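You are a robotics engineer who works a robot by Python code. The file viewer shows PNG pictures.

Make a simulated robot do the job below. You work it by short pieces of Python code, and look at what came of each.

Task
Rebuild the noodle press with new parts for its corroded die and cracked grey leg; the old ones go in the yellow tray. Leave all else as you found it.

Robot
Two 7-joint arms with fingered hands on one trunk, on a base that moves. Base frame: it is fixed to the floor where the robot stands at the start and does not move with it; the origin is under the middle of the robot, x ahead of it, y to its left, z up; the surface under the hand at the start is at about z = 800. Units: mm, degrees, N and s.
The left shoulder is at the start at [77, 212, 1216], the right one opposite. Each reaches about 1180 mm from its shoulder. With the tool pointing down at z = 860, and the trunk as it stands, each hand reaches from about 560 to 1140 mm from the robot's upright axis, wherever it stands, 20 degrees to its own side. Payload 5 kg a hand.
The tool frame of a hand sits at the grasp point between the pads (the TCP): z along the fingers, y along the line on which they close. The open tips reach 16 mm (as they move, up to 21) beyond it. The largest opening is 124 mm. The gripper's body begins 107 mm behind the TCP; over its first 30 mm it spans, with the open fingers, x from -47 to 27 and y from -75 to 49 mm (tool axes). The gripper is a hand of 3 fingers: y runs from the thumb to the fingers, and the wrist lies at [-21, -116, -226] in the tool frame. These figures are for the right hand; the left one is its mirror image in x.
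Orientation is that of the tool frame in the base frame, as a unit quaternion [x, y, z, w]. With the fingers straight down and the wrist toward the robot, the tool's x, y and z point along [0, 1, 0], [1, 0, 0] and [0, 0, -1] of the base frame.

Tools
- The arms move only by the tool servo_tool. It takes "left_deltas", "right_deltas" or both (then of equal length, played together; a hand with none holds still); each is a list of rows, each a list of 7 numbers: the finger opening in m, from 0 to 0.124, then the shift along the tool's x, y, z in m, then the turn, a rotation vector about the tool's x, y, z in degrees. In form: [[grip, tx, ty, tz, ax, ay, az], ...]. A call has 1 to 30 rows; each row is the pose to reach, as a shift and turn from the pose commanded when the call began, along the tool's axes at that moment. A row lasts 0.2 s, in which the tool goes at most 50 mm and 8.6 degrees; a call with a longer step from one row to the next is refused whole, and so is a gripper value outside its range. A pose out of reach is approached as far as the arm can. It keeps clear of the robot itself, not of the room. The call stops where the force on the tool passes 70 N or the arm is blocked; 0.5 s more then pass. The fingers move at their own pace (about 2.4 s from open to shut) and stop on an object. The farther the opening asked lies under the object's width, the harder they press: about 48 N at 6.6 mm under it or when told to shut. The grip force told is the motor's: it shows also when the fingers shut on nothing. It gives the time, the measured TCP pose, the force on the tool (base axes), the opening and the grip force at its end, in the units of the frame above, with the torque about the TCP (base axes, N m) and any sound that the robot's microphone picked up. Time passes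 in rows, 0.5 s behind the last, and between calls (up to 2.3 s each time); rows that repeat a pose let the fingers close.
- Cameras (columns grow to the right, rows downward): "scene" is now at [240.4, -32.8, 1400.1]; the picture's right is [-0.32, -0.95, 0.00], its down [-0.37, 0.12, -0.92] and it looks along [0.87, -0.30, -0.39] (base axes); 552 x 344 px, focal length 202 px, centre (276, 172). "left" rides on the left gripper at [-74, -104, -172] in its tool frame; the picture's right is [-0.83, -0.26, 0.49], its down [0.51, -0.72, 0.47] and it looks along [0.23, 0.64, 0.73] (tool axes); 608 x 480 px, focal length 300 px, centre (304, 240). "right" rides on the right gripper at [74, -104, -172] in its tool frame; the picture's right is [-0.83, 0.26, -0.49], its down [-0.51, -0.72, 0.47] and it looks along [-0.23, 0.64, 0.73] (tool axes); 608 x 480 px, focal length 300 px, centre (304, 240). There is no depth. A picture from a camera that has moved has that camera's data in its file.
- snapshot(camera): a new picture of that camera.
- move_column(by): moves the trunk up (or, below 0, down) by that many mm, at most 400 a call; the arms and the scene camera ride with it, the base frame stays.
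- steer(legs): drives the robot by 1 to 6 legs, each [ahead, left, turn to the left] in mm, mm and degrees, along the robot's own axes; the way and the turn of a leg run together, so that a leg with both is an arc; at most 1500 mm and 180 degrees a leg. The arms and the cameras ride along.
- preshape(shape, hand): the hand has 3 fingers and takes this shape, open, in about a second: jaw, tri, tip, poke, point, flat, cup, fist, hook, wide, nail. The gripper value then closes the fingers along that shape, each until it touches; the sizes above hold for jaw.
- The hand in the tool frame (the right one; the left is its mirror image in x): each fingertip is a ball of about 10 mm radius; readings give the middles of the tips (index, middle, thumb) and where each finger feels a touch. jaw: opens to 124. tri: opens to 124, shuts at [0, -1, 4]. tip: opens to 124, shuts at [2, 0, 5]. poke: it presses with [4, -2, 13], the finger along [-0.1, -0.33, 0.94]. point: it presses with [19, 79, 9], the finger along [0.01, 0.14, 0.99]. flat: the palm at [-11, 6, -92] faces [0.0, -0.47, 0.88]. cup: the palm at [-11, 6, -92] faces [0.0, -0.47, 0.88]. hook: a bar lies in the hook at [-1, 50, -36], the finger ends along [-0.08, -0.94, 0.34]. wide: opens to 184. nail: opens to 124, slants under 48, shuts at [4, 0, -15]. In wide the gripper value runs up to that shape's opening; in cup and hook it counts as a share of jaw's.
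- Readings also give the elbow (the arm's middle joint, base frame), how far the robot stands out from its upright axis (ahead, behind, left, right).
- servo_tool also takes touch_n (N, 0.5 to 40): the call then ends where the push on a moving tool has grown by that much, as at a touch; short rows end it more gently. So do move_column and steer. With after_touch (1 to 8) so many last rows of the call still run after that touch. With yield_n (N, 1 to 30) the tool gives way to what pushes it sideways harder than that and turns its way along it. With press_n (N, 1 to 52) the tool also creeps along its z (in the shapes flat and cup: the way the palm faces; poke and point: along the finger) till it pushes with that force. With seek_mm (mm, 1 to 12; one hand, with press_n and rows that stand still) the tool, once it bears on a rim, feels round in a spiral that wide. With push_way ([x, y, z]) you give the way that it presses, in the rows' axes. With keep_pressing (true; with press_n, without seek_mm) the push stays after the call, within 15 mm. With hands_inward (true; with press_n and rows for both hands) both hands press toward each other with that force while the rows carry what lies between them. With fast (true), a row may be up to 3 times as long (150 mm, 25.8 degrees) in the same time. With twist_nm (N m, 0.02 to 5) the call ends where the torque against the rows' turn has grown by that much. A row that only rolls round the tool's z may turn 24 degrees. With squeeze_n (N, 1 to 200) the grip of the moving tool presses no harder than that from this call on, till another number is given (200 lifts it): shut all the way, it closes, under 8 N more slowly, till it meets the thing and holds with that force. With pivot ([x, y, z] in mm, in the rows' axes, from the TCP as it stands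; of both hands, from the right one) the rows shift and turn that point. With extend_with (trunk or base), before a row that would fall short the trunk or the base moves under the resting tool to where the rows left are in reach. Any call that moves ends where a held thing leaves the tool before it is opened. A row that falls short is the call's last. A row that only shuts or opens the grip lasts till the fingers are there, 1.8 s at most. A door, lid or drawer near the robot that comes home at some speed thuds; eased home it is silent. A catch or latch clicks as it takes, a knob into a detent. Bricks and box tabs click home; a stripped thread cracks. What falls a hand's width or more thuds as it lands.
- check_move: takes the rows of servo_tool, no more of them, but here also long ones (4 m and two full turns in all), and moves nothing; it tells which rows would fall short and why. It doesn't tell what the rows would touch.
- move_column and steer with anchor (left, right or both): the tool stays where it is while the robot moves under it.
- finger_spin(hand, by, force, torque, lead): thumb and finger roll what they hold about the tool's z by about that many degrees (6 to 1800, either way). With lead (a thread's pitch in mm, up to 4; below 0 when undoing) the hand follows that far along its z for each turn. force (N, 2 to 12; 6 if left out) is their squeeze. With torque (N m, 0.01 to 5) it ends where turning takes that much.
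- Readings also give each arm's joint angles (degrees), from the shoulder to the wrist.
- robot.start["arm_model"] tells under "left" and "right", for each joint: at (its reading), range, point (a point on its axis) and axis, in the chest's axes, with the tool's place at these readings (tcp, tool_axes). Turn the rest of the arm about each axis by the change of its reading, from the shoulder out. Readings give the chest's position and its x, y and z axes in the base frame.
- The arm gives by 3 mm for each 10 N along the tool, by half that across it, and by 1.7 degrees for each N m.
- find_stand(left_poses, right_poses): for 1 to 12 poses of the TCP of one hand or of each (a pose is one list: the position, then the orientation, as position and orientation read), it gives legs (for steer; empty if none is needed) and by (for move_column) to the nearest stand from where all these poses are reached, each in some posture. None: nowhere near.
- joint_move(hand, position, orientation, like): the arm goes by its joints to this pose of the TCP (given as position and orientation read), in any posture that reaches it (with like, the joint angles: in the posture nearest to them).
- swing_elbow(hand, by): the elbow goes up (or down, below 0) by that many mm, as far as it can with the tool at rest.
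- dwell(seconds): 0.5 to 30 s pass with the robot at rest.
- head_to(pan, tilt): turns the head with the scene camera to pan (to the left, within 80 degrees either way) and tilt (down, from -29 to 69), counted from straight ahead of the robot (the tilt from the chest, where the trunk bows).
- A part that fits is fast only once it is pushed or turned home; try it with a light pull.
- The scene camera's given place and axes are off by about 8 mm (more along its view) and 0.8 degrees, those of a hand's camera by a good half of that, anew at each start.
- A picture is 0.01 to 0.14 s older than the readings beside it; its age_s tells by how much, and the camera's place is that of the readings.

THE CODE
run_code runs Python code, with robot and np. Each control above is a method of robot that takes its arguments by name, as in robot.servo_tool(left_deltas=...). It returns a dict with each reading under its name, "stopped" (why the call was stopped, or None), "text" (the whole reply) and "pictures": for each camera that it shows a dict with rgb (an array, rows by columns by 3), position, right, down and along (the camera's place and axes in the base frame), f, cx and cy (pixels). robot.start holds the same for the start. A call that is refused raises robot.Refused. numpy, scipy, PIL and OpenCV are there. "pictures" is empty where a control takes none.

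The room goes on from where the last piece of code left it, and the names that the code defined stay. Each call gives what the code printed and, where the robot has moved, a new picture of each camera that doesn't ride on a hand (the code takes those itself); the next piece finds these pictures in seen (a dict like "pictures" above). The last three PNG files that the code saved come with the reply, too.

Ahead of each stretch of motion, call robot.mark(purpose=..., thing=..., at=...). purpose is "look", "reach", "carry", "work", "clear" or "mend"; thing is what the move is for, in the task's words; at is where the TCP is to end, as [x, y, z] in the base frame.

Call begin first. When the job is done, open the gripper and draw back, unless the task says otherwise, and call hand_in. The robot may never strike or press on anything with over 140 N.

Request:
begin()

```text
The code runs in /workdir/runs/start0.
time_s: 0.0
left_position: [635.4, 279.1, 1092.0]
left_orientation: [0.707, 0.707, 0.0, 0.0]
left_wrist_force: [-0.1, -0.2, 0.9]
left_wrist_torque: [-0.01, 0.01, -0.03]
left_finger_gap: 123.7
left_grasp_force: 0.1
left_shape: jaw
left_fingertips: [[-9.2, 70.9, 3.9], [16.3, 70.6, 4.7], [0.1, -71.9, 2.2]]
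left_joint angles: [75.2, 49.6, -19.3, 128.9, 53.7, -109.0, 43.0]
left_elbow: [331.3, 569.2, 1018.5]
right_position: [632.1, -287.0, 1018.4]
right_orientation: [0.708, 0.707, 0.001, -0.001]
right_wrist_force: [0.5, -0.5, -0.3]
right_wrist_torque: [0.0, 0.02, -0.01]
right_finger_gap: 123.7
right_grasp_force: 0.2
right_shape: jaw
right_fingertips: [[8.5, 71.4, 3.9], [-15.6, 70.7, 4.9], [-0.6, -72.6, 1.8]]
right_joint angles: [72.1, 61.7, -30.6, 130.7, -126.1, 92.2, -130.7]
right_elbow: [266.0, -624.4, 1059.1]
trunk travel left (down, up): [-411.0, 153.0]
robot x, y, heading: [1.7, 4.5, -0.1]
stands out: [731.0, 267.0, 664.0, 719.0]
chest position: [58.8, 1.0, 1225.0]
chest axes: [[0.8749, 0.0, -0.4843], [0.0, 1.0, 0.0], [0.4843, 0.0, 0.8749]]
head pan, tilt: [-18.7, 22.7]
at 0 s; pictures: scene
```

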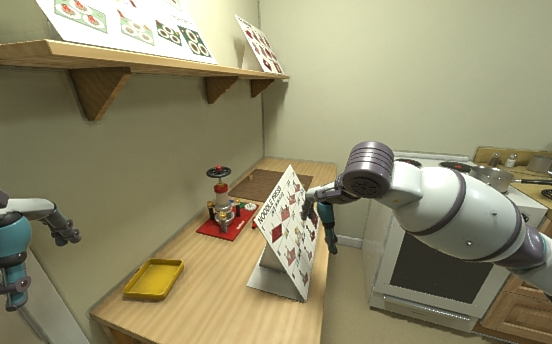

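```python
from PIL import Image
import cv2, json
print(robot.start.keys())
def save(p,name,scale=2,crop=None):
    im=Image.fromarray(p['rgb'])
    if crop: im=im.crop(crop)
    im=im.resize((int(im.width*scale),int(im.height*scale)),Image.LANCZOS)
    im.save(name)
P={}
for c in ['scene','left','right']:
    r=robot.snapshot(camera=c)
    P[c]=r['pictures'][c]
    print({k:v for k,v in P[c].items() if k!='rgb'})
    save(P[c],c+'.png',2.5 if c=='scene' else 2)
print(robot.start['arm_model'])
print([m for m in dir(robot) if not m.startswith('_')])
```

```text
dict_keys(['stopped', 'text', 'time_s', 'left_position', 'left_orientation', 'left_wrist_force', 'left_wrist_torque', 'left_finger_gap', 'left_grasp_force', 'left_shape', 'left_fingertips', 'left_joint angles', 'left_elbow', 'right_position', 'right_orientation', 'right_wrist_force', 'right_wrist_torque', 'right_finger_gap', 'right_grasp_force', 'right_shape', 'right_fingertips', 'right_joint angles', 'right_elbow', 'trunk travel left (down, up)', 'robot x, y, heading', 'stands out', 'chest position', 'chest axes', 'head pan, tilt', 'pictures', 'arm_model'])
{'position': array([ 240.4,  -32.8, 1400.1]), 'right': array([-0.3207, -0.9472,  0.    ]), 'down': array([-0.366 ,  0.1239, -0.9223]), 'along': array([ 0.8736, -0.2958, -0.3864]), 'f': 202.0, 'cx': 276.0, 'cy': 172.0, 'age_s': 0.022}
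{'position': array([ 533.5,  204.2, 1263.4]), 'right': array([-0.2619, -0.8299, -0.4927]), 'down': array([-0.7222,  0.5071, -0.4704]), 'along': array([ 0.6402,  0.2326, -0.7321]), 'f': 299.8, 'cx': 304.0, 'cy': 240.0, 'age_s': 0.022}
{'position': array([ 527.4, -213.6, 1189.1]), 'right': array([ 0.2625, -0.8294,  0.4931]), 'down': array([-0.7196, -0.5087, -0.4726]), 'along': array([ 0.6429, -0.2309, -0.7304]), 'f': 299.8, 'cx': 304.0, 'cy': 240.0, 'age_s': 0.049}
{'left': {'at': [75.18, 49.56, -19.3, 128.87, 53.72, -109.05, 42.99], 'range': [[-66.0, 170.0], [-23.0, 147.0], [-147.0, 147.0], [2.0, 144.0], [-164.0, 164.0], [-115.0, 115.0], [-172.0, 172.0]], 'point': [[20.0, 127.9, 0.0], [20.0, 211.7, 0.0], [110.0, 320.9, -23.8], [337.4, 568.1, -48.9], [363.6, 493.5, 73.6], [358.7, 299.9, 303.1], [408.9, 299.9, 280.7]], 'axis': [[0.0, -1.0, 0.0], [0.2558, 0.0, 0.9667], [-0.6271, -0.761, 0.1659], [0.6099, -0.6123, -0.5032], [0.0163, 0.6445, -0.7644], [-0.2778, -0.7315, -0.6227], [-0.9132, 0.0, 0.4074]], 'slides': [False, False, False, False, False, False, False], 'tcp': [569.1, 278.6, 161.9], 'tool_axes': [[0.0, 1.0, -0.0001], [0.875, 0.0001, 0.4842], [0.4842, -0.0001, -0.875]]}, 'right': {'at': [72.12, 61.67, -30.65, 130.69, -126.11, 92.24, -130.73], 'range': [[-66.0, 170.0], [-23.0, 147.0], [-147.0, 147.0], [2.0, 144.0], [-164.0, 164.0], [-115.0, 115.0], [-172.0, 172.0]], 'point': [[20.0, -128.0, 0.0], [20.0, -211.7, 0.0], [84.8, -338.1, -20.9], [260.9, -624.2, -45.2], [321.8, -535.5, 53.1], [390.7, -308.0, 236.7], [441.0, -308.1, 214.4]], 'axis': [[0.0, -1.0, 0.0], [-0.307, 0.0, -0.9517], [0.4516, -0.8803, -0.1457], [-0.5643, -0.4082, 0.7176], [0.2296, 0.7573, 0.6114], [-0.3082, 0.6524, -0.6924], [0.9135, -0.0001, -0.4068]], 'slides': [False, False, False, False, False, False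, False], 'tcp': [601.3, -286.7, 95.6], 'tool_axes': [[0.0001, 1.0, -0.0001], [0.8746, 0.0, 0.4848], [0.4848, -0.0002, -0.8746]]}}
['Refused', 'start']
at 0 s; pictures: scene.png, left.png, right.png
```

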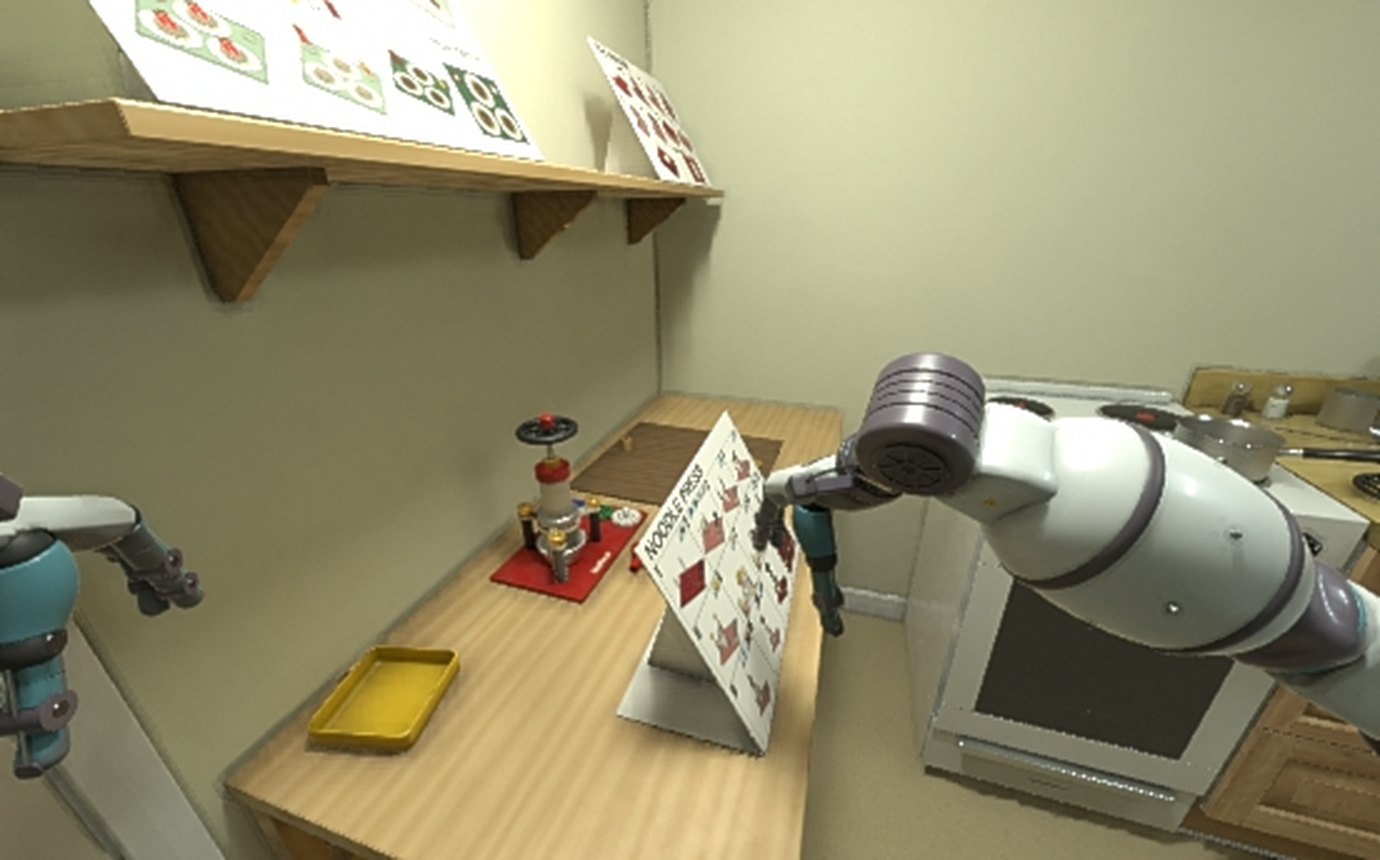

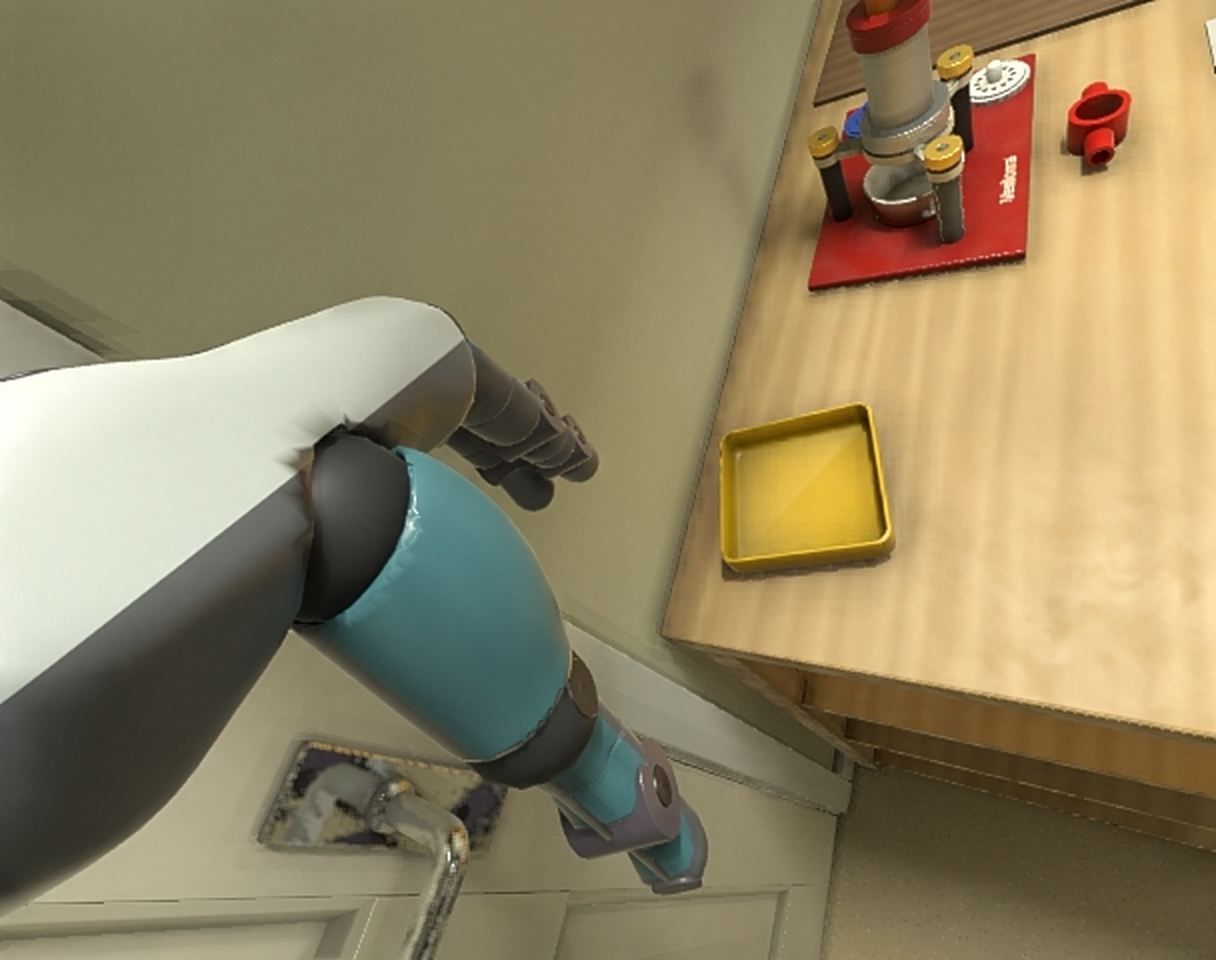

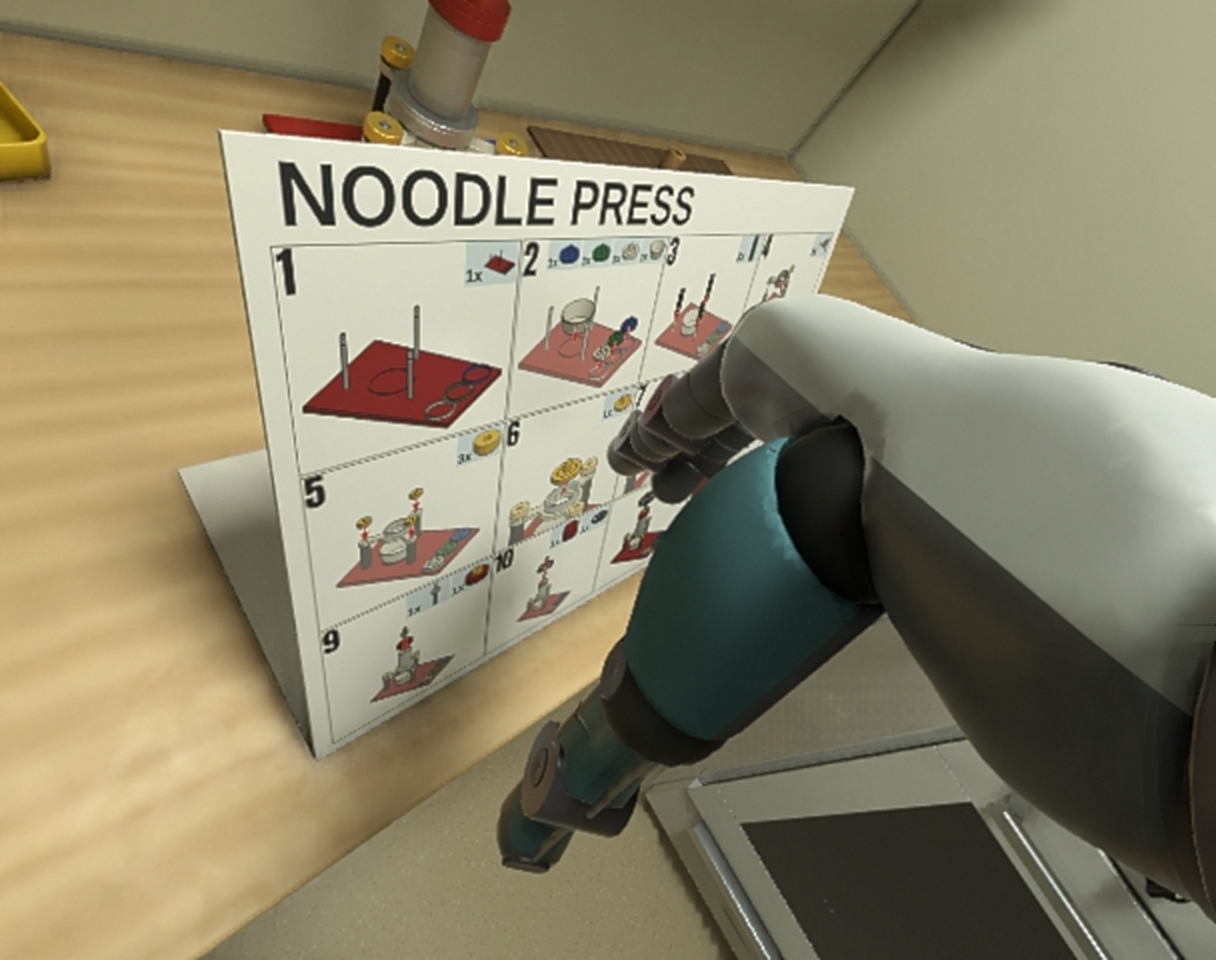

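```python
def ray(p,u,v):
    d=np.array(p['along'])+np.array(p['right'])*(u-p['cx'])/p['f']+np.array(p['down'])*(v-p['cy'])/p['f']
    return np.array(p['position']),d/np.linalg.norm(d)
def bp(p,u,v,z=800):
    o,d=ray(p,u,v); return o+d*(z-o[2])/d[2]
def proj(p,X):
    X=np.array(X,float)-np.array(p['position'])
    z=X@np.array(p['along'])
    return np.array([p['cx']+p['f']*(X@np.array(p['right']))/z,p['cy']+p['f']*(X@np.array(p['down']))/z]).T
def tri(obs):
    A=np.zeros((3,3));b=np.zeros(3)
    for p,u,v in obs:
        o,d=ray(p,u,v);M=np.eye(3)-np.outer(d,d);A+=M;b+=M@o
    X=np.linalg.solve(A,b)
    return X,[np.round(proj(p,X)-[u,v],1).tolist() for p,u,v in obs]
np.set_printoptions(precision=1,suppress=True)
S=P['scene'];L=P['left'];R=P['right']
for n,(u,v) in dict(cornerBL=(224,782),backfar=(662,393),frontfar=(842,410),frontnear=(802,855),cardL=(765,752),cardback=(617,714),base1=(491,580),base2=(582,601),base3=(647,514),tray1=(310,742),tray2=(408,750),tray3=(458,658),mat1=(570,487),mat2=(637,422),mat3=(783,440)).items():
    print(n,bp(S,u/2.5,v/2.5))
for n,(u,v) in dict(stoveL=(925,768),stoveR=(1180,832),wallb=(845,612)).items():
    print(n,bp(S,u/2.5,v/2.5,0))
print(tri([(S,224/2.5,782/2.5),(L,663/2,636/2)]))
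print(tri([(S,491/2.5,580/2.5),(L,809/2,288/2),(R,264/2,118/2)]))
print(tri([(S,582/2.5,601/2.5),(L,1025/2,258/2)]))
print('cardTL',tri([(S,636/2.5,549/2.5),(R,220/2,131/2)]))
print('cardTR',tri([(S,725/2.5,412/2.5),(R,854/2,187/2)]))
print('cardBL',tri([(S,765/2.5,752/2.5),(R,318/2,757/2)]))
save(S,'a.png',8,(180,140,330,260))
save(L,'b.png',6,(390,0,590,160))
save(R,'c.png',4,(100,50,440,390))
```

```text
cornerBL [773.5 354.7 800. ]
backfar [1968.6 -507.8  800. ]
frontfar [ 1598.1 -1037.6   800. ]
frontnear [ 495.6 -240.1  800. ]
cardL [ 605.3 -252.9  800. ]
cardback [713.9 -91.9 800. ]
base1 [1050.3   71.   800. ]
base2 [943.2 -76.8 800. ]
base3 [1174.2 -249.1  800. ]
tray1 [798.2 276.9 800. ]
tray2 [747.7 159.8 800. ]
tray3 [880.  113.2 800. ]
mat1 [1351.9 -102.2  800. ]
mat2 [1714.2 -353.   800. ]
mat3 [1437.6 -726.5  800. ]
stoveL [ 909.1 -944.6    0. ]
stoveR [  579.1 -1427.5     0. ]
wallb [ 1493.4 -1088.3     0. ]
(array([742.9, 338.9, 830.6]), [[-2.4, 1.7], [1.5, -3.0]])
(array([1014.3,   73. ,  813.2]), [[-1.2, 2.9], [0.7, -3.8], [2.2, -2.1]])
(array([907.7, -70.2, 816. ]), [[-0.8, 3.0], [0.1, -7.5]])
cardTL (array([ 668.2, -120.7, 1076.6]), [[0.8, 2.8], [4.6, -14.6]])
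cardTR (array([1099.1, -388.6, 1042. ]), [[-1.5, 1.5], [6.5, -0.6]])
cardBL (array([ 579.1, -234.3,  845.4]), [[-0.8, -0.3], [1.2, 2.3]])
at 0 s; pictures: a.png, b.png, c.png
```

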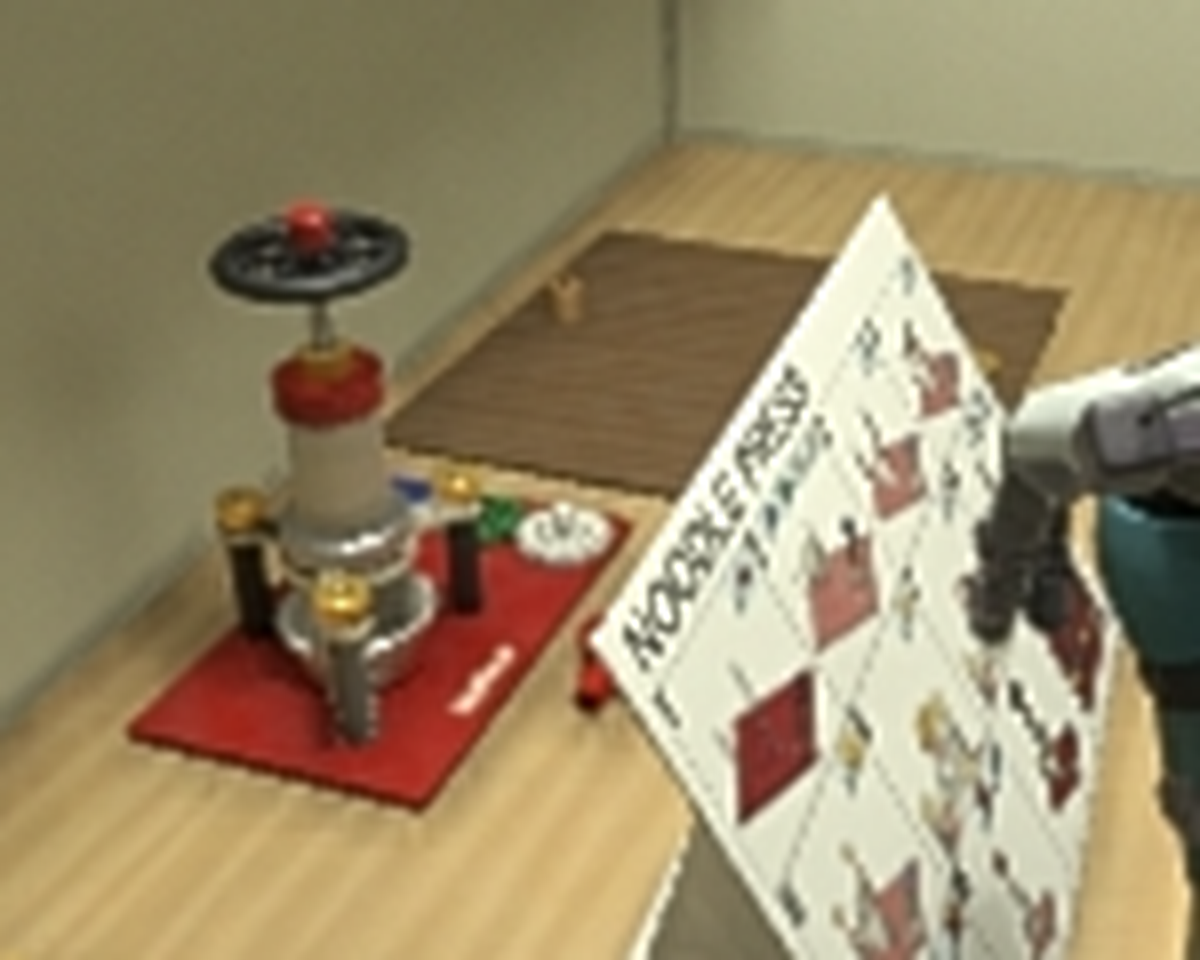

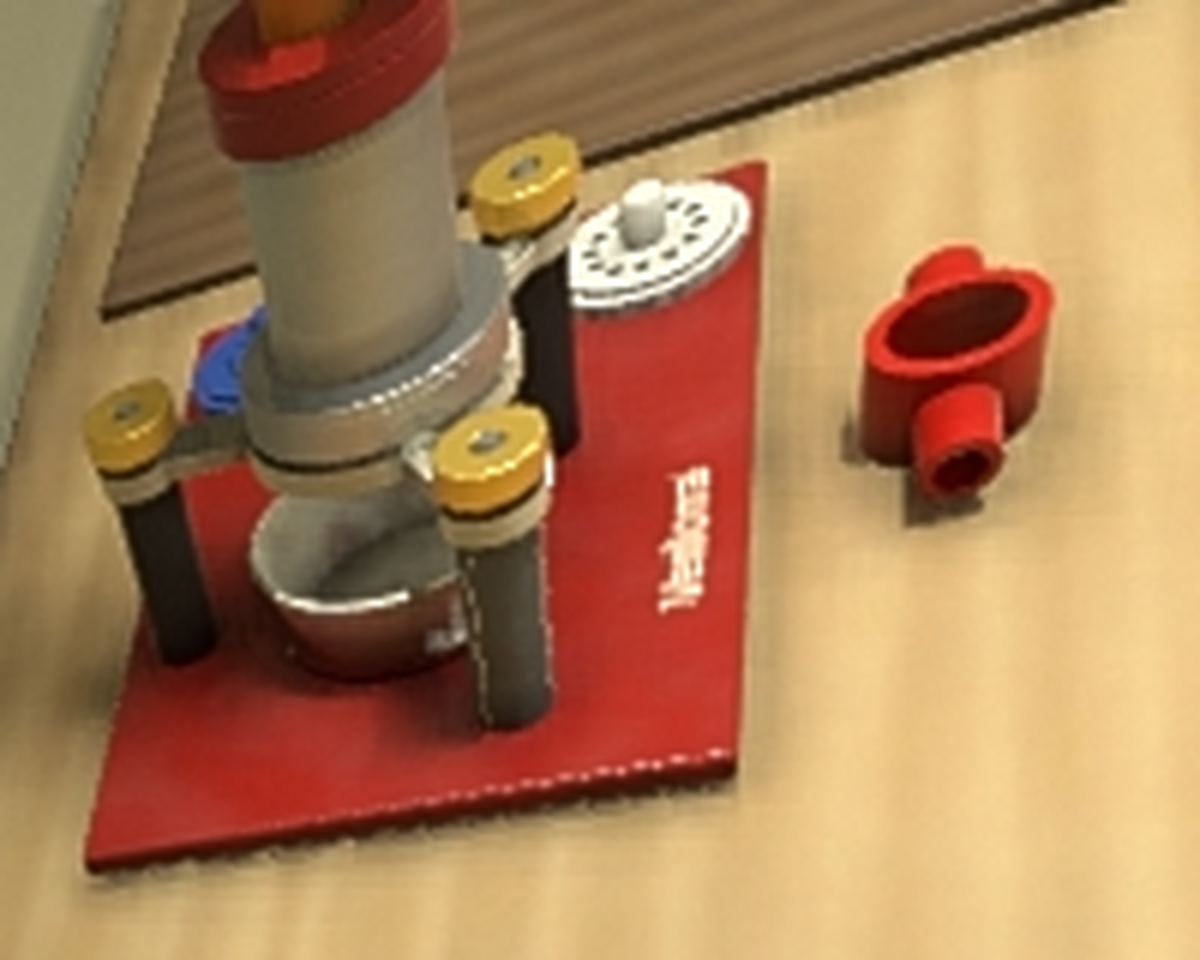

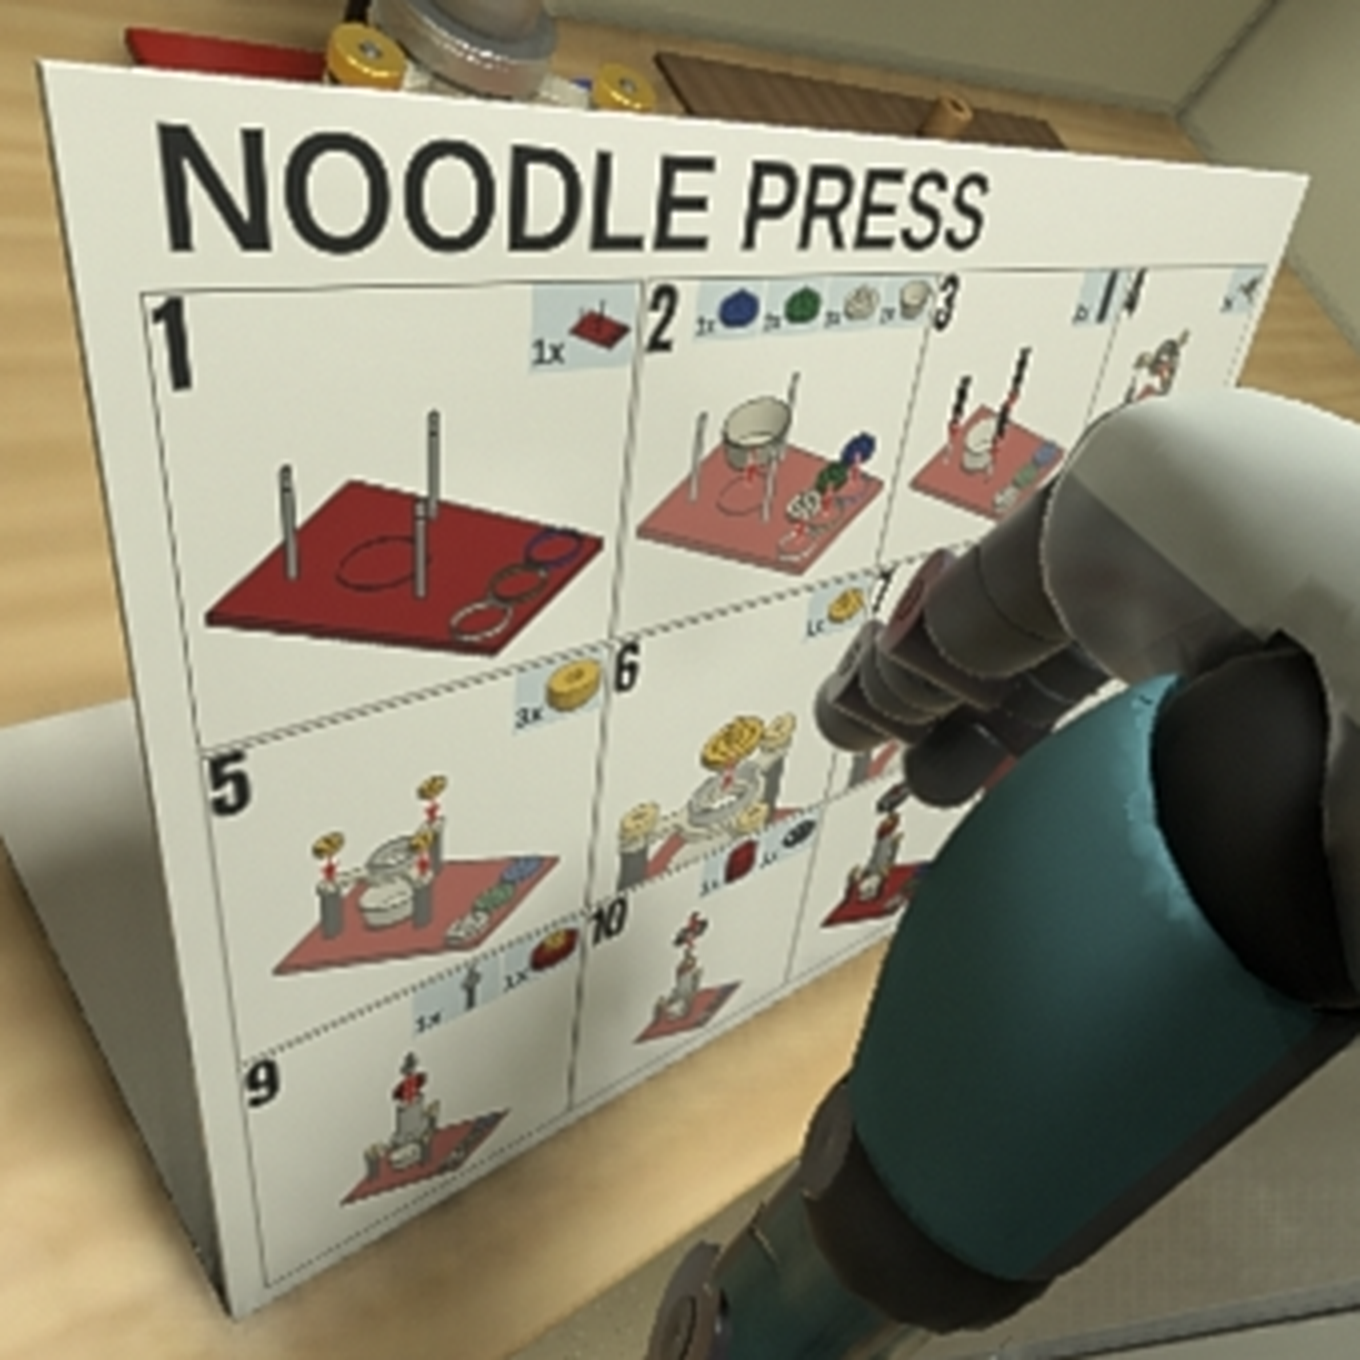

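```python
robot.mark(purpose="look",thing="floor in front of the counter",at=[632,-287,1018])
r=robot.head_to(pan=-72,tilt=25)
print(r['text'])
S2=robot.snapshot(camera='scene')['pictures']['scene']
save(S2,'a.png',2.5)
```

```text
time_s: 1.6
left_position: [635.4, 279.1, 1092.0]
left_orientation: [0.707, 0.707, 0.0, 0.0]
left_wrist_force: [0.2, 0.0, -0.2]
left_wrist_torque: [0.01, 0.04, 0.01]
left_finger_gap: 123.7
left_grasp_force: 0.0
left_shape: jaw
left_fingertips: [[-9.2, 70.9, 3.9], [16.3, 70.6, 4.7], [0.1, -71.9, 2.2]]
left_joint angles: [75.2, 49.6, -19.3, 128.9, 53.7, -109.0, 43.0]
left_elbow: [331.3, 569.2, 1018.5]
right_position: [632.0, -287.0, 1018.4]
right_orientation: [0.708, 0.707, 0.001, -0.001]
right_wrist_force: [1.0, 0.1, -0.3]
right_wrist_torque: [-0.01, -0.01, -0.02]
right_finger_gap: 123.7
right_grasp_force: 0.0
right_shape: jaw
right_fingertips: [[8.5, 71.4, 3.9], [-15.6, 70.7, 4.9], [-0.6, -72.6, 1.8]]
right_joint angles: [72.1, 61.7, -30.6, 130.7, -126.1, 92.2, -130.7]
right_elbow: [266.0, -624.4, 1059.1]
trunk travel left (down, up): [-411.0, 153.0]
robot x, y, heading: [1.7, 4.5, -0.1]
stands out: [731.0, 267.0, 664.0, 719.0]
chest position: [58.8, 1.0, 1225.0]
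chest axes: [[0.8749, 0.0, -0.4843], [0.0, 1.0, 0.0], [0.4843, 0.0, 0.8749]]
head pan, tilt: [-72.0, 25.0]
at 2 s; pictures: scene, a.png
```

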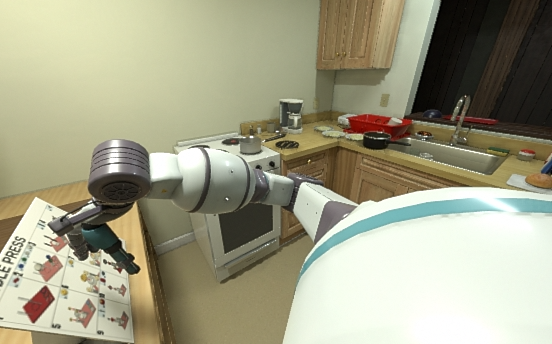

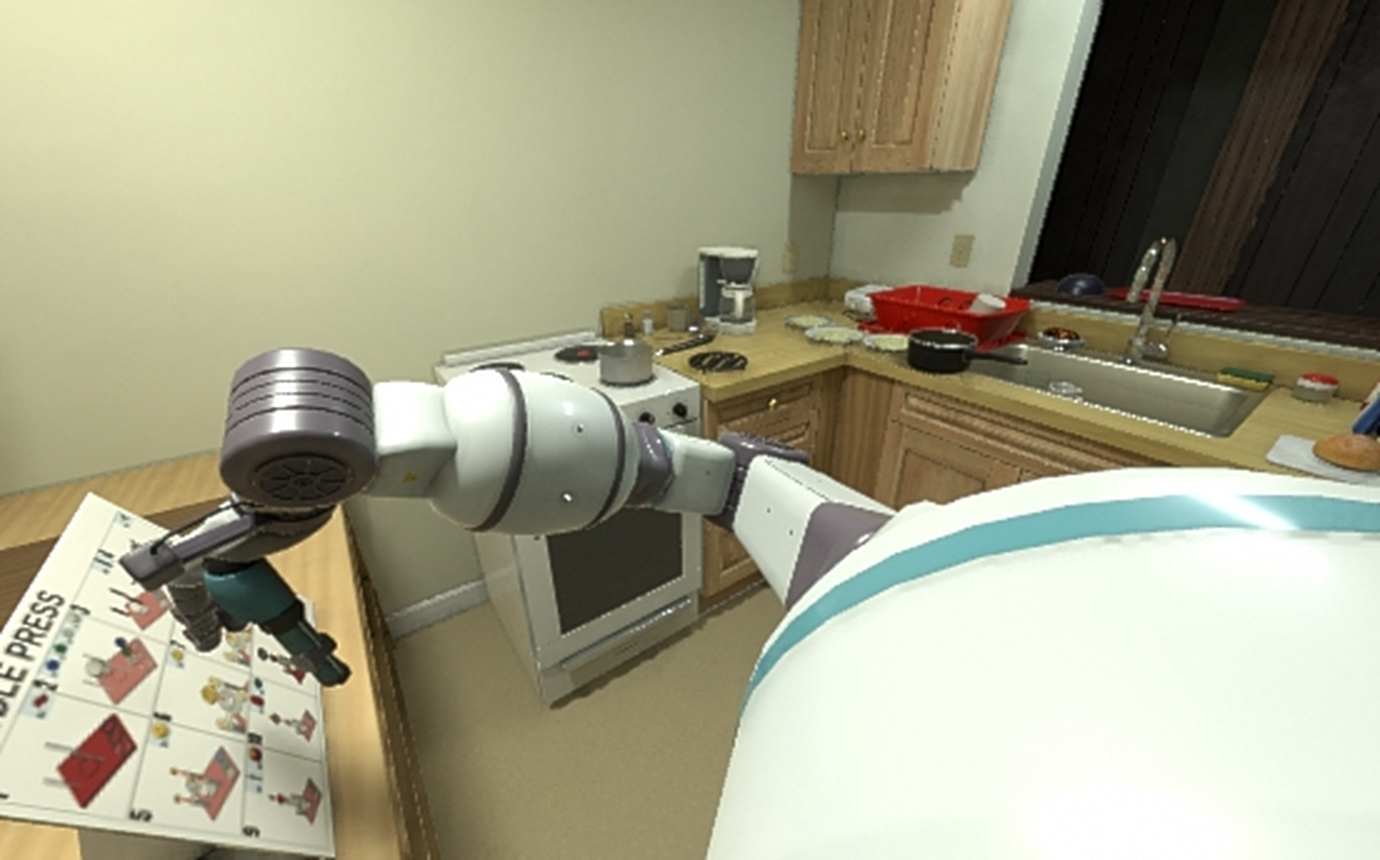

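```python
a0=np.radians(-35.8)
U=np.array([np.cos(a0),np.sin(a0),0]);V=np.array([-np.sin(a0),np.cos(a0),0]);Z=np.array([0,0,1.])
def uv(X): X=np.array(X,float); return np.array([X@U,X@V,X@Z]).T
def xy(u,v,z): return U*u+V*v+Z*z
for n,(u,v,z) in dict(stoveL=(550,705,0),stoveR=(697,618,0),cornertop=(845,350,910),sinkedge=(1130,443,910),stoveTR=(700,385,910),pot=(627,380,915),front1=(345,515,800),front2=(397,855,800)).items():
    print(n,uv(bp(S2,u/2.5,v/2.5,z)))
for n,(u,v) in dict(cornerBL=(224,782),backfar=(662,393),frontfar=(842,410),frontnear=(802,855),cardL=(765,752),cardback=(617,714),base1=(491,580),base2=(582,601),base3=(647,514),tray1=(310,742),tray2=(408,750),tray3=(458,658),mat1=(570,487),mat2=(637,422),mat3=(783,440),tube=(626,451)).items():
    print(n,uv(bp(S,u/2.5,v/2.5)),uv(bp(S,u/2.5,v/2.5+3)))
for nm,o in dict(TL=[(S,636/2.5,549/2.5),(R,220/2,131/2)],TR=[(S,725/2.5,412/2.5),(R,854/2,187/2),(S2,90/2.5,493/2.5)],BL=[(S,765/2.5,752/2.5),(R,318/2,757/2)]).items():
    X,e=tri(o);print(nm,uv(X),e)
print(uv(bp(L,663/2,636/2)),uv(bp(L,1216/2,740/2)),uv(bp(L,823/2,0)))
print(uv(bp(R,318/2,757/2)),uv(bp(R,200/2,960/2)),uv(bp(R,600/2,680/2)),uv(bp(R,790/2,158/2)))
# rectify the card
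def rect(p,quad,W,H,name):
    M=cv2.getPerspectiveTransform(np.float32(quad),np.float32([[0,0],[W,0],[W,H],[0,H]]))
    im=cv2.warpPerspective(p['rgb'],M,(W,H),flags=cv2.INTER_CUBIC);Image.fromarray(im).save(name)
save(S,'a.png',8,(200,0,320,90))
save(S,'b.png',8,(20,0,220,90))
```

```text
stoveL [1281.  -243.6    0. ]
stoveR [1295.8 -809.4    0. ]
cornertop [ 1254.7 -1411.7   910. ]
sinkedge [  426.8 -1320.7   910. ]
stoveTR [1267.9 -792.5  910. ]
pot [1413.9 -640.5  915. ]
front1 [1316.5   84.7  800. ]
front2 [594.7  95.9 800. ]
cornerBL [419.9 740.2 800. ] [414.1 731.  800. ]
backfar [1893.7  739.7  800. ] [1814.7  710.9  800. ]
frontfar [1903.1   93.3  800. ] [1830.4   91.3  800. ]
frontnear [542.4  95.2 800. ] [535.8  94.5 800. ]
cardL [638.9 148.9 800. ] [629.7 147.4 800. ]
cardback [632.8 343.  800. ] [623.  338.5 800. ]
base1 [810.3 672.  800. ] [793.3 659.2 800. ]
base2 [809.9 489.4 800. ] [793.9 480.8 800. ]
base3 [1098.1  484.9  800. ] [1070.3  473.9  800. ]
tray1 [485.4 691.5 800. ] [478.2 682.3 800. ]
tray2 [513. 567. 800.] [505.5 559.7 800. ]
tray3 [647.6 606.6 800. ] [636.3 597.1 800. ]
mat1 [1156.3  707.9  800. ] [1124.1  689.8  800. ]
mat2 [1596.8  716.4  800. ] [1539.1  692.4  800. ]
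mat3 [1590.9  251.7  800. ] [1538.   244.8  800. ]
tube [1385.3  661.5  800. ] [1341.2  642.1  800. ]
TL [ 612.6  293.  1076.6] [[0.8, 2.8], [4.6, -14.6]]
TR [1121.6  327.9 1040.9] [[-1.4, 1.5], [6.7, -0.1], [-0.7, 0.1]]
BL [606.8 148.7 845.4] [[-0.8, -0.3], [1.2, 2.3]]
[405.3 727.2 800. ] [402.8 387.5 800. ] [1347.2  717.8  800. ]
[613.9 153.2 800. ] [539.9 101.5 800. ] [792.7  99.5 800. ] [1769.1  705.2  800. ]
at 2 s; pictures: a.png, b.png
```

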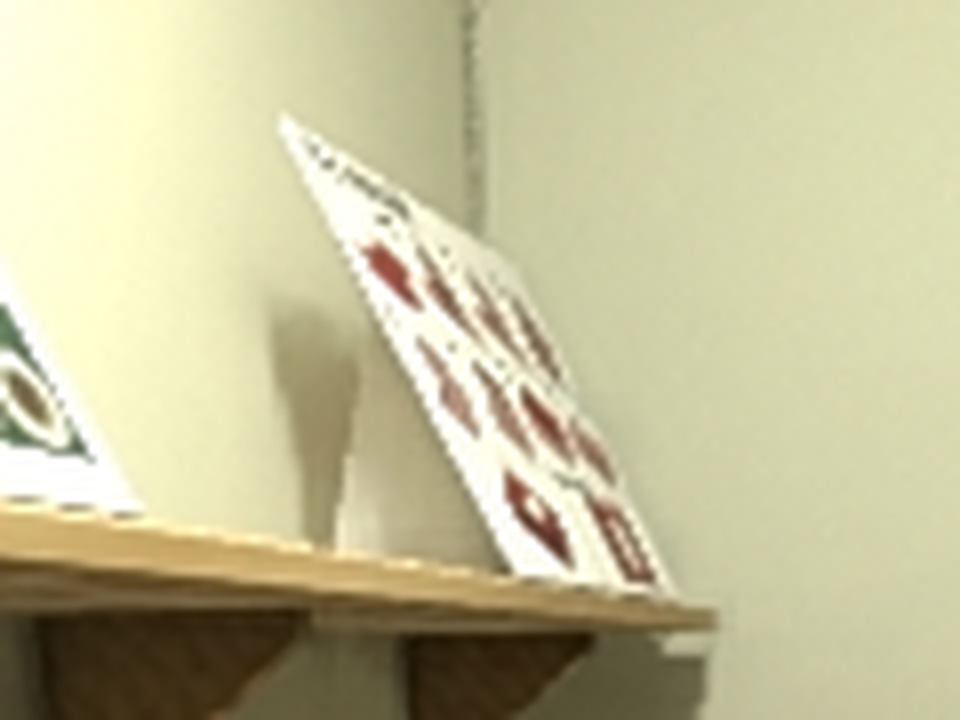

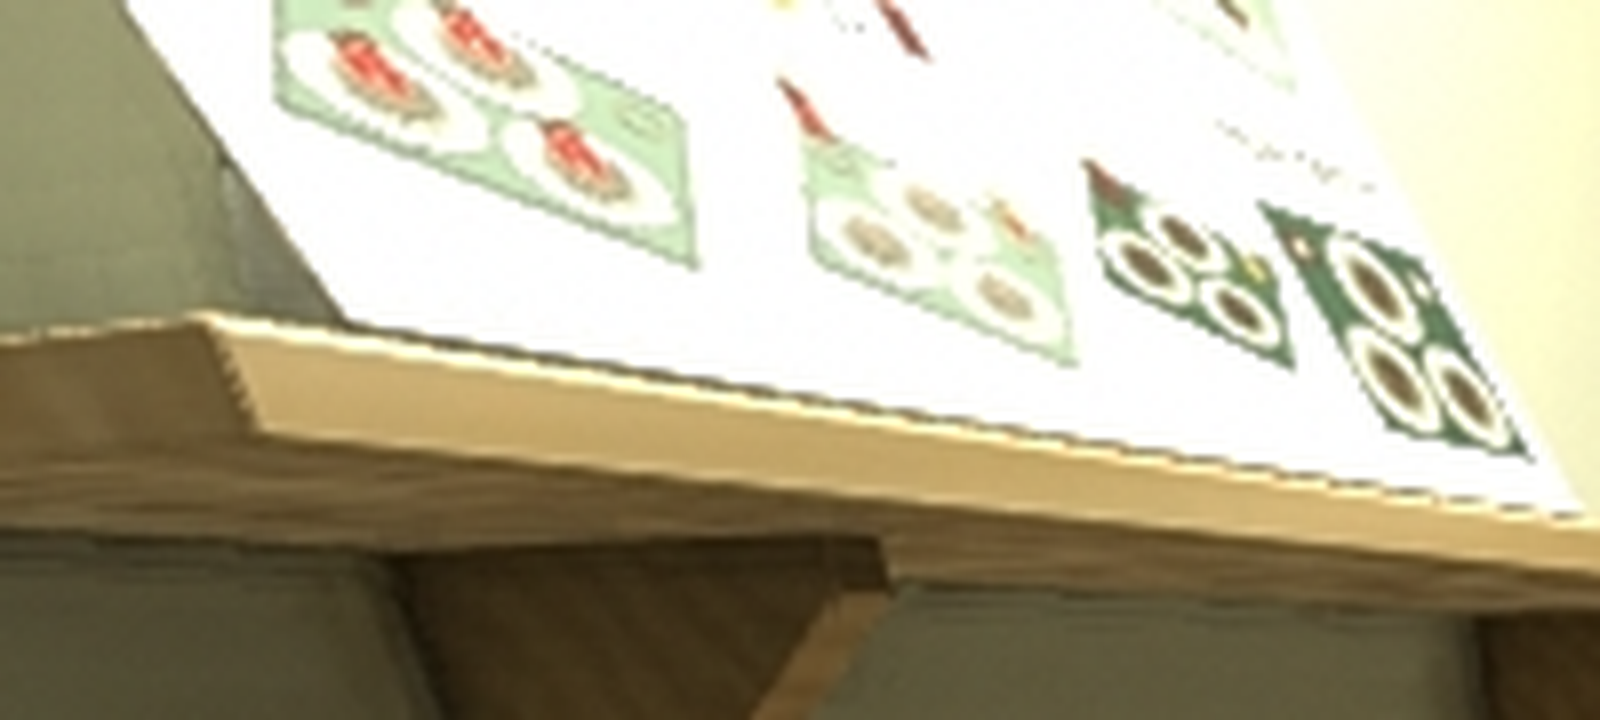

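```python
from scipy.spatial.transform import Rotation as Rot
def onv(p,u,v,vv):
    o,d=ray(p,u,v); t=(vv-o@V)/(d@V); return uv(o+d*t)
print('bracket',onv(S,237/2.5,303/2.5,725),onv(S,172/2.5,175/2.5,725),onv(S,523/2.5,260/2.5,725),onv(S,513/2.5,193/2.5,725),onv(S,630/2.5,245/2.5,725))
ST=dict(r)
def upd(r):
    global ST
    ST.update({k:v for k,v in r.items() if k not in('pictures',)})
    return r
def basepose():
    x,y,h=ST['robot x, y, heading']; p=uv([x,y,0]); return p[0],p[1],h-np.degrees(a0)
def legs_to(pts):
    u,v,h=basepose(); out=[]
    for (u2,v2,h2) in pts:
        th=np.radians(h2-h); a=np.radians(h)+th/2
        d=np.array([u2-u,v2-v]); k=1 if abs(th)<1e-6 else (th/2)/np.sin(th/2)
        out.append([float(k*(d[0]*np.cos(a)+d[1]*np.sin(a))),float(k*(-d[0]*np.sin(a)+d[1]*np.cos(a))),float(h2-h)])
        u,v,h=u2,v2,h2
    return out
lg=legs_to([(130,-290,42),(400,-320,54)]);print(lg)
robot.mark(purpose="look",thing="noodle press instruction card",at=[float(x) for x in xy(1003,22,1018)])
robot.head_to(pan=5,tilt=25)
r=upd(robot.steer(legs=lg));print(r['text']);print(basepose())
def snap(c): return robot.snapshot(camera=c)['pictures'][c]
S3=snap('scene');L3=snap('left');R3=snap('right')
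save(S3,'a.png',2.5);save(L3,'b.png',2);save(R3,'c.png',2)
```

```text
bracket [ 589.5  725.  1318.5] [ 572.   725.  1437.1] [1101.9  725.  1325.9] [1096.1  725.  1443.1] [1621.5  725.  1330.5]
[[-82.64810819822449, -311.95652587039825, 6.300000000000004], [158.66074495252556, -221.12695425839308, 12.0]]
time_s: 9.4
left_position: [651.7, -34.3, 1092.0]
left_orientation: [0.584, 0.811, 0.0, 0.0]
left_wrist_force: [-0.2, -0.4, -0.2]
left_wrist_torque: [0.04, -0.03, 0.01]
left_finger_gap: 123.7
left_grasp_force: 0.0
left_shape: jaw
left_fingertips: [[-9.2, 70.9, 3.9], [16.3, 70.6, 4.7], [0.1, -71.9, 2.2]]
left_joint angles: [75.2, 49.6, -19.3, 128.9, 53.7, -109.0, 43.0]
left_elbow: [271.6, 145.8, 1018.0]
right_position: [827.4, -570.9, 1017.4]
right_orientation: [0.584, 0.812, 0.0, 0.0]
right_wrist_force: [0.6, -0.7, 0.6]
right_wrist_torque: [0.01, 0.03, -0.02]
right_finger_gap: 123.7
right_grasp_force: 0.0
right_shape: jaw
right_fingertips: [[8.5, 71.4, 3.9], [-15.6, 70.7, 4.9], [-0.6, -72.6, 1.8]]
right_joint angles: [72.1, 61.7, -30.6, 130.7, -126.1, 92.2, -130.7]
right_elbow: [588.5, -1007.6, 1059.3]
trunk travel left (down, up): [-411.0, 153.0]
robot x, y, heading: [135.5, -498.7, 18.5]
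stands out: [732.0, 267.0, 664.0, 719.0]
chest position: [192.8, -482.2, 1225.5]
chest axes: [[0.8292, 0.2783, -0.4847], [-0.3179, 0.9481, 0.0005], [0.4597, 0.1537, 0.8747]]
head pan, tilt: [5.1, 25.0]
(np.float64(401.61753998917806), np.float64(-325.2157615692095), np.float64(54.3))
at 9 s; pictures: scene, a.png, b.png, c.png
```

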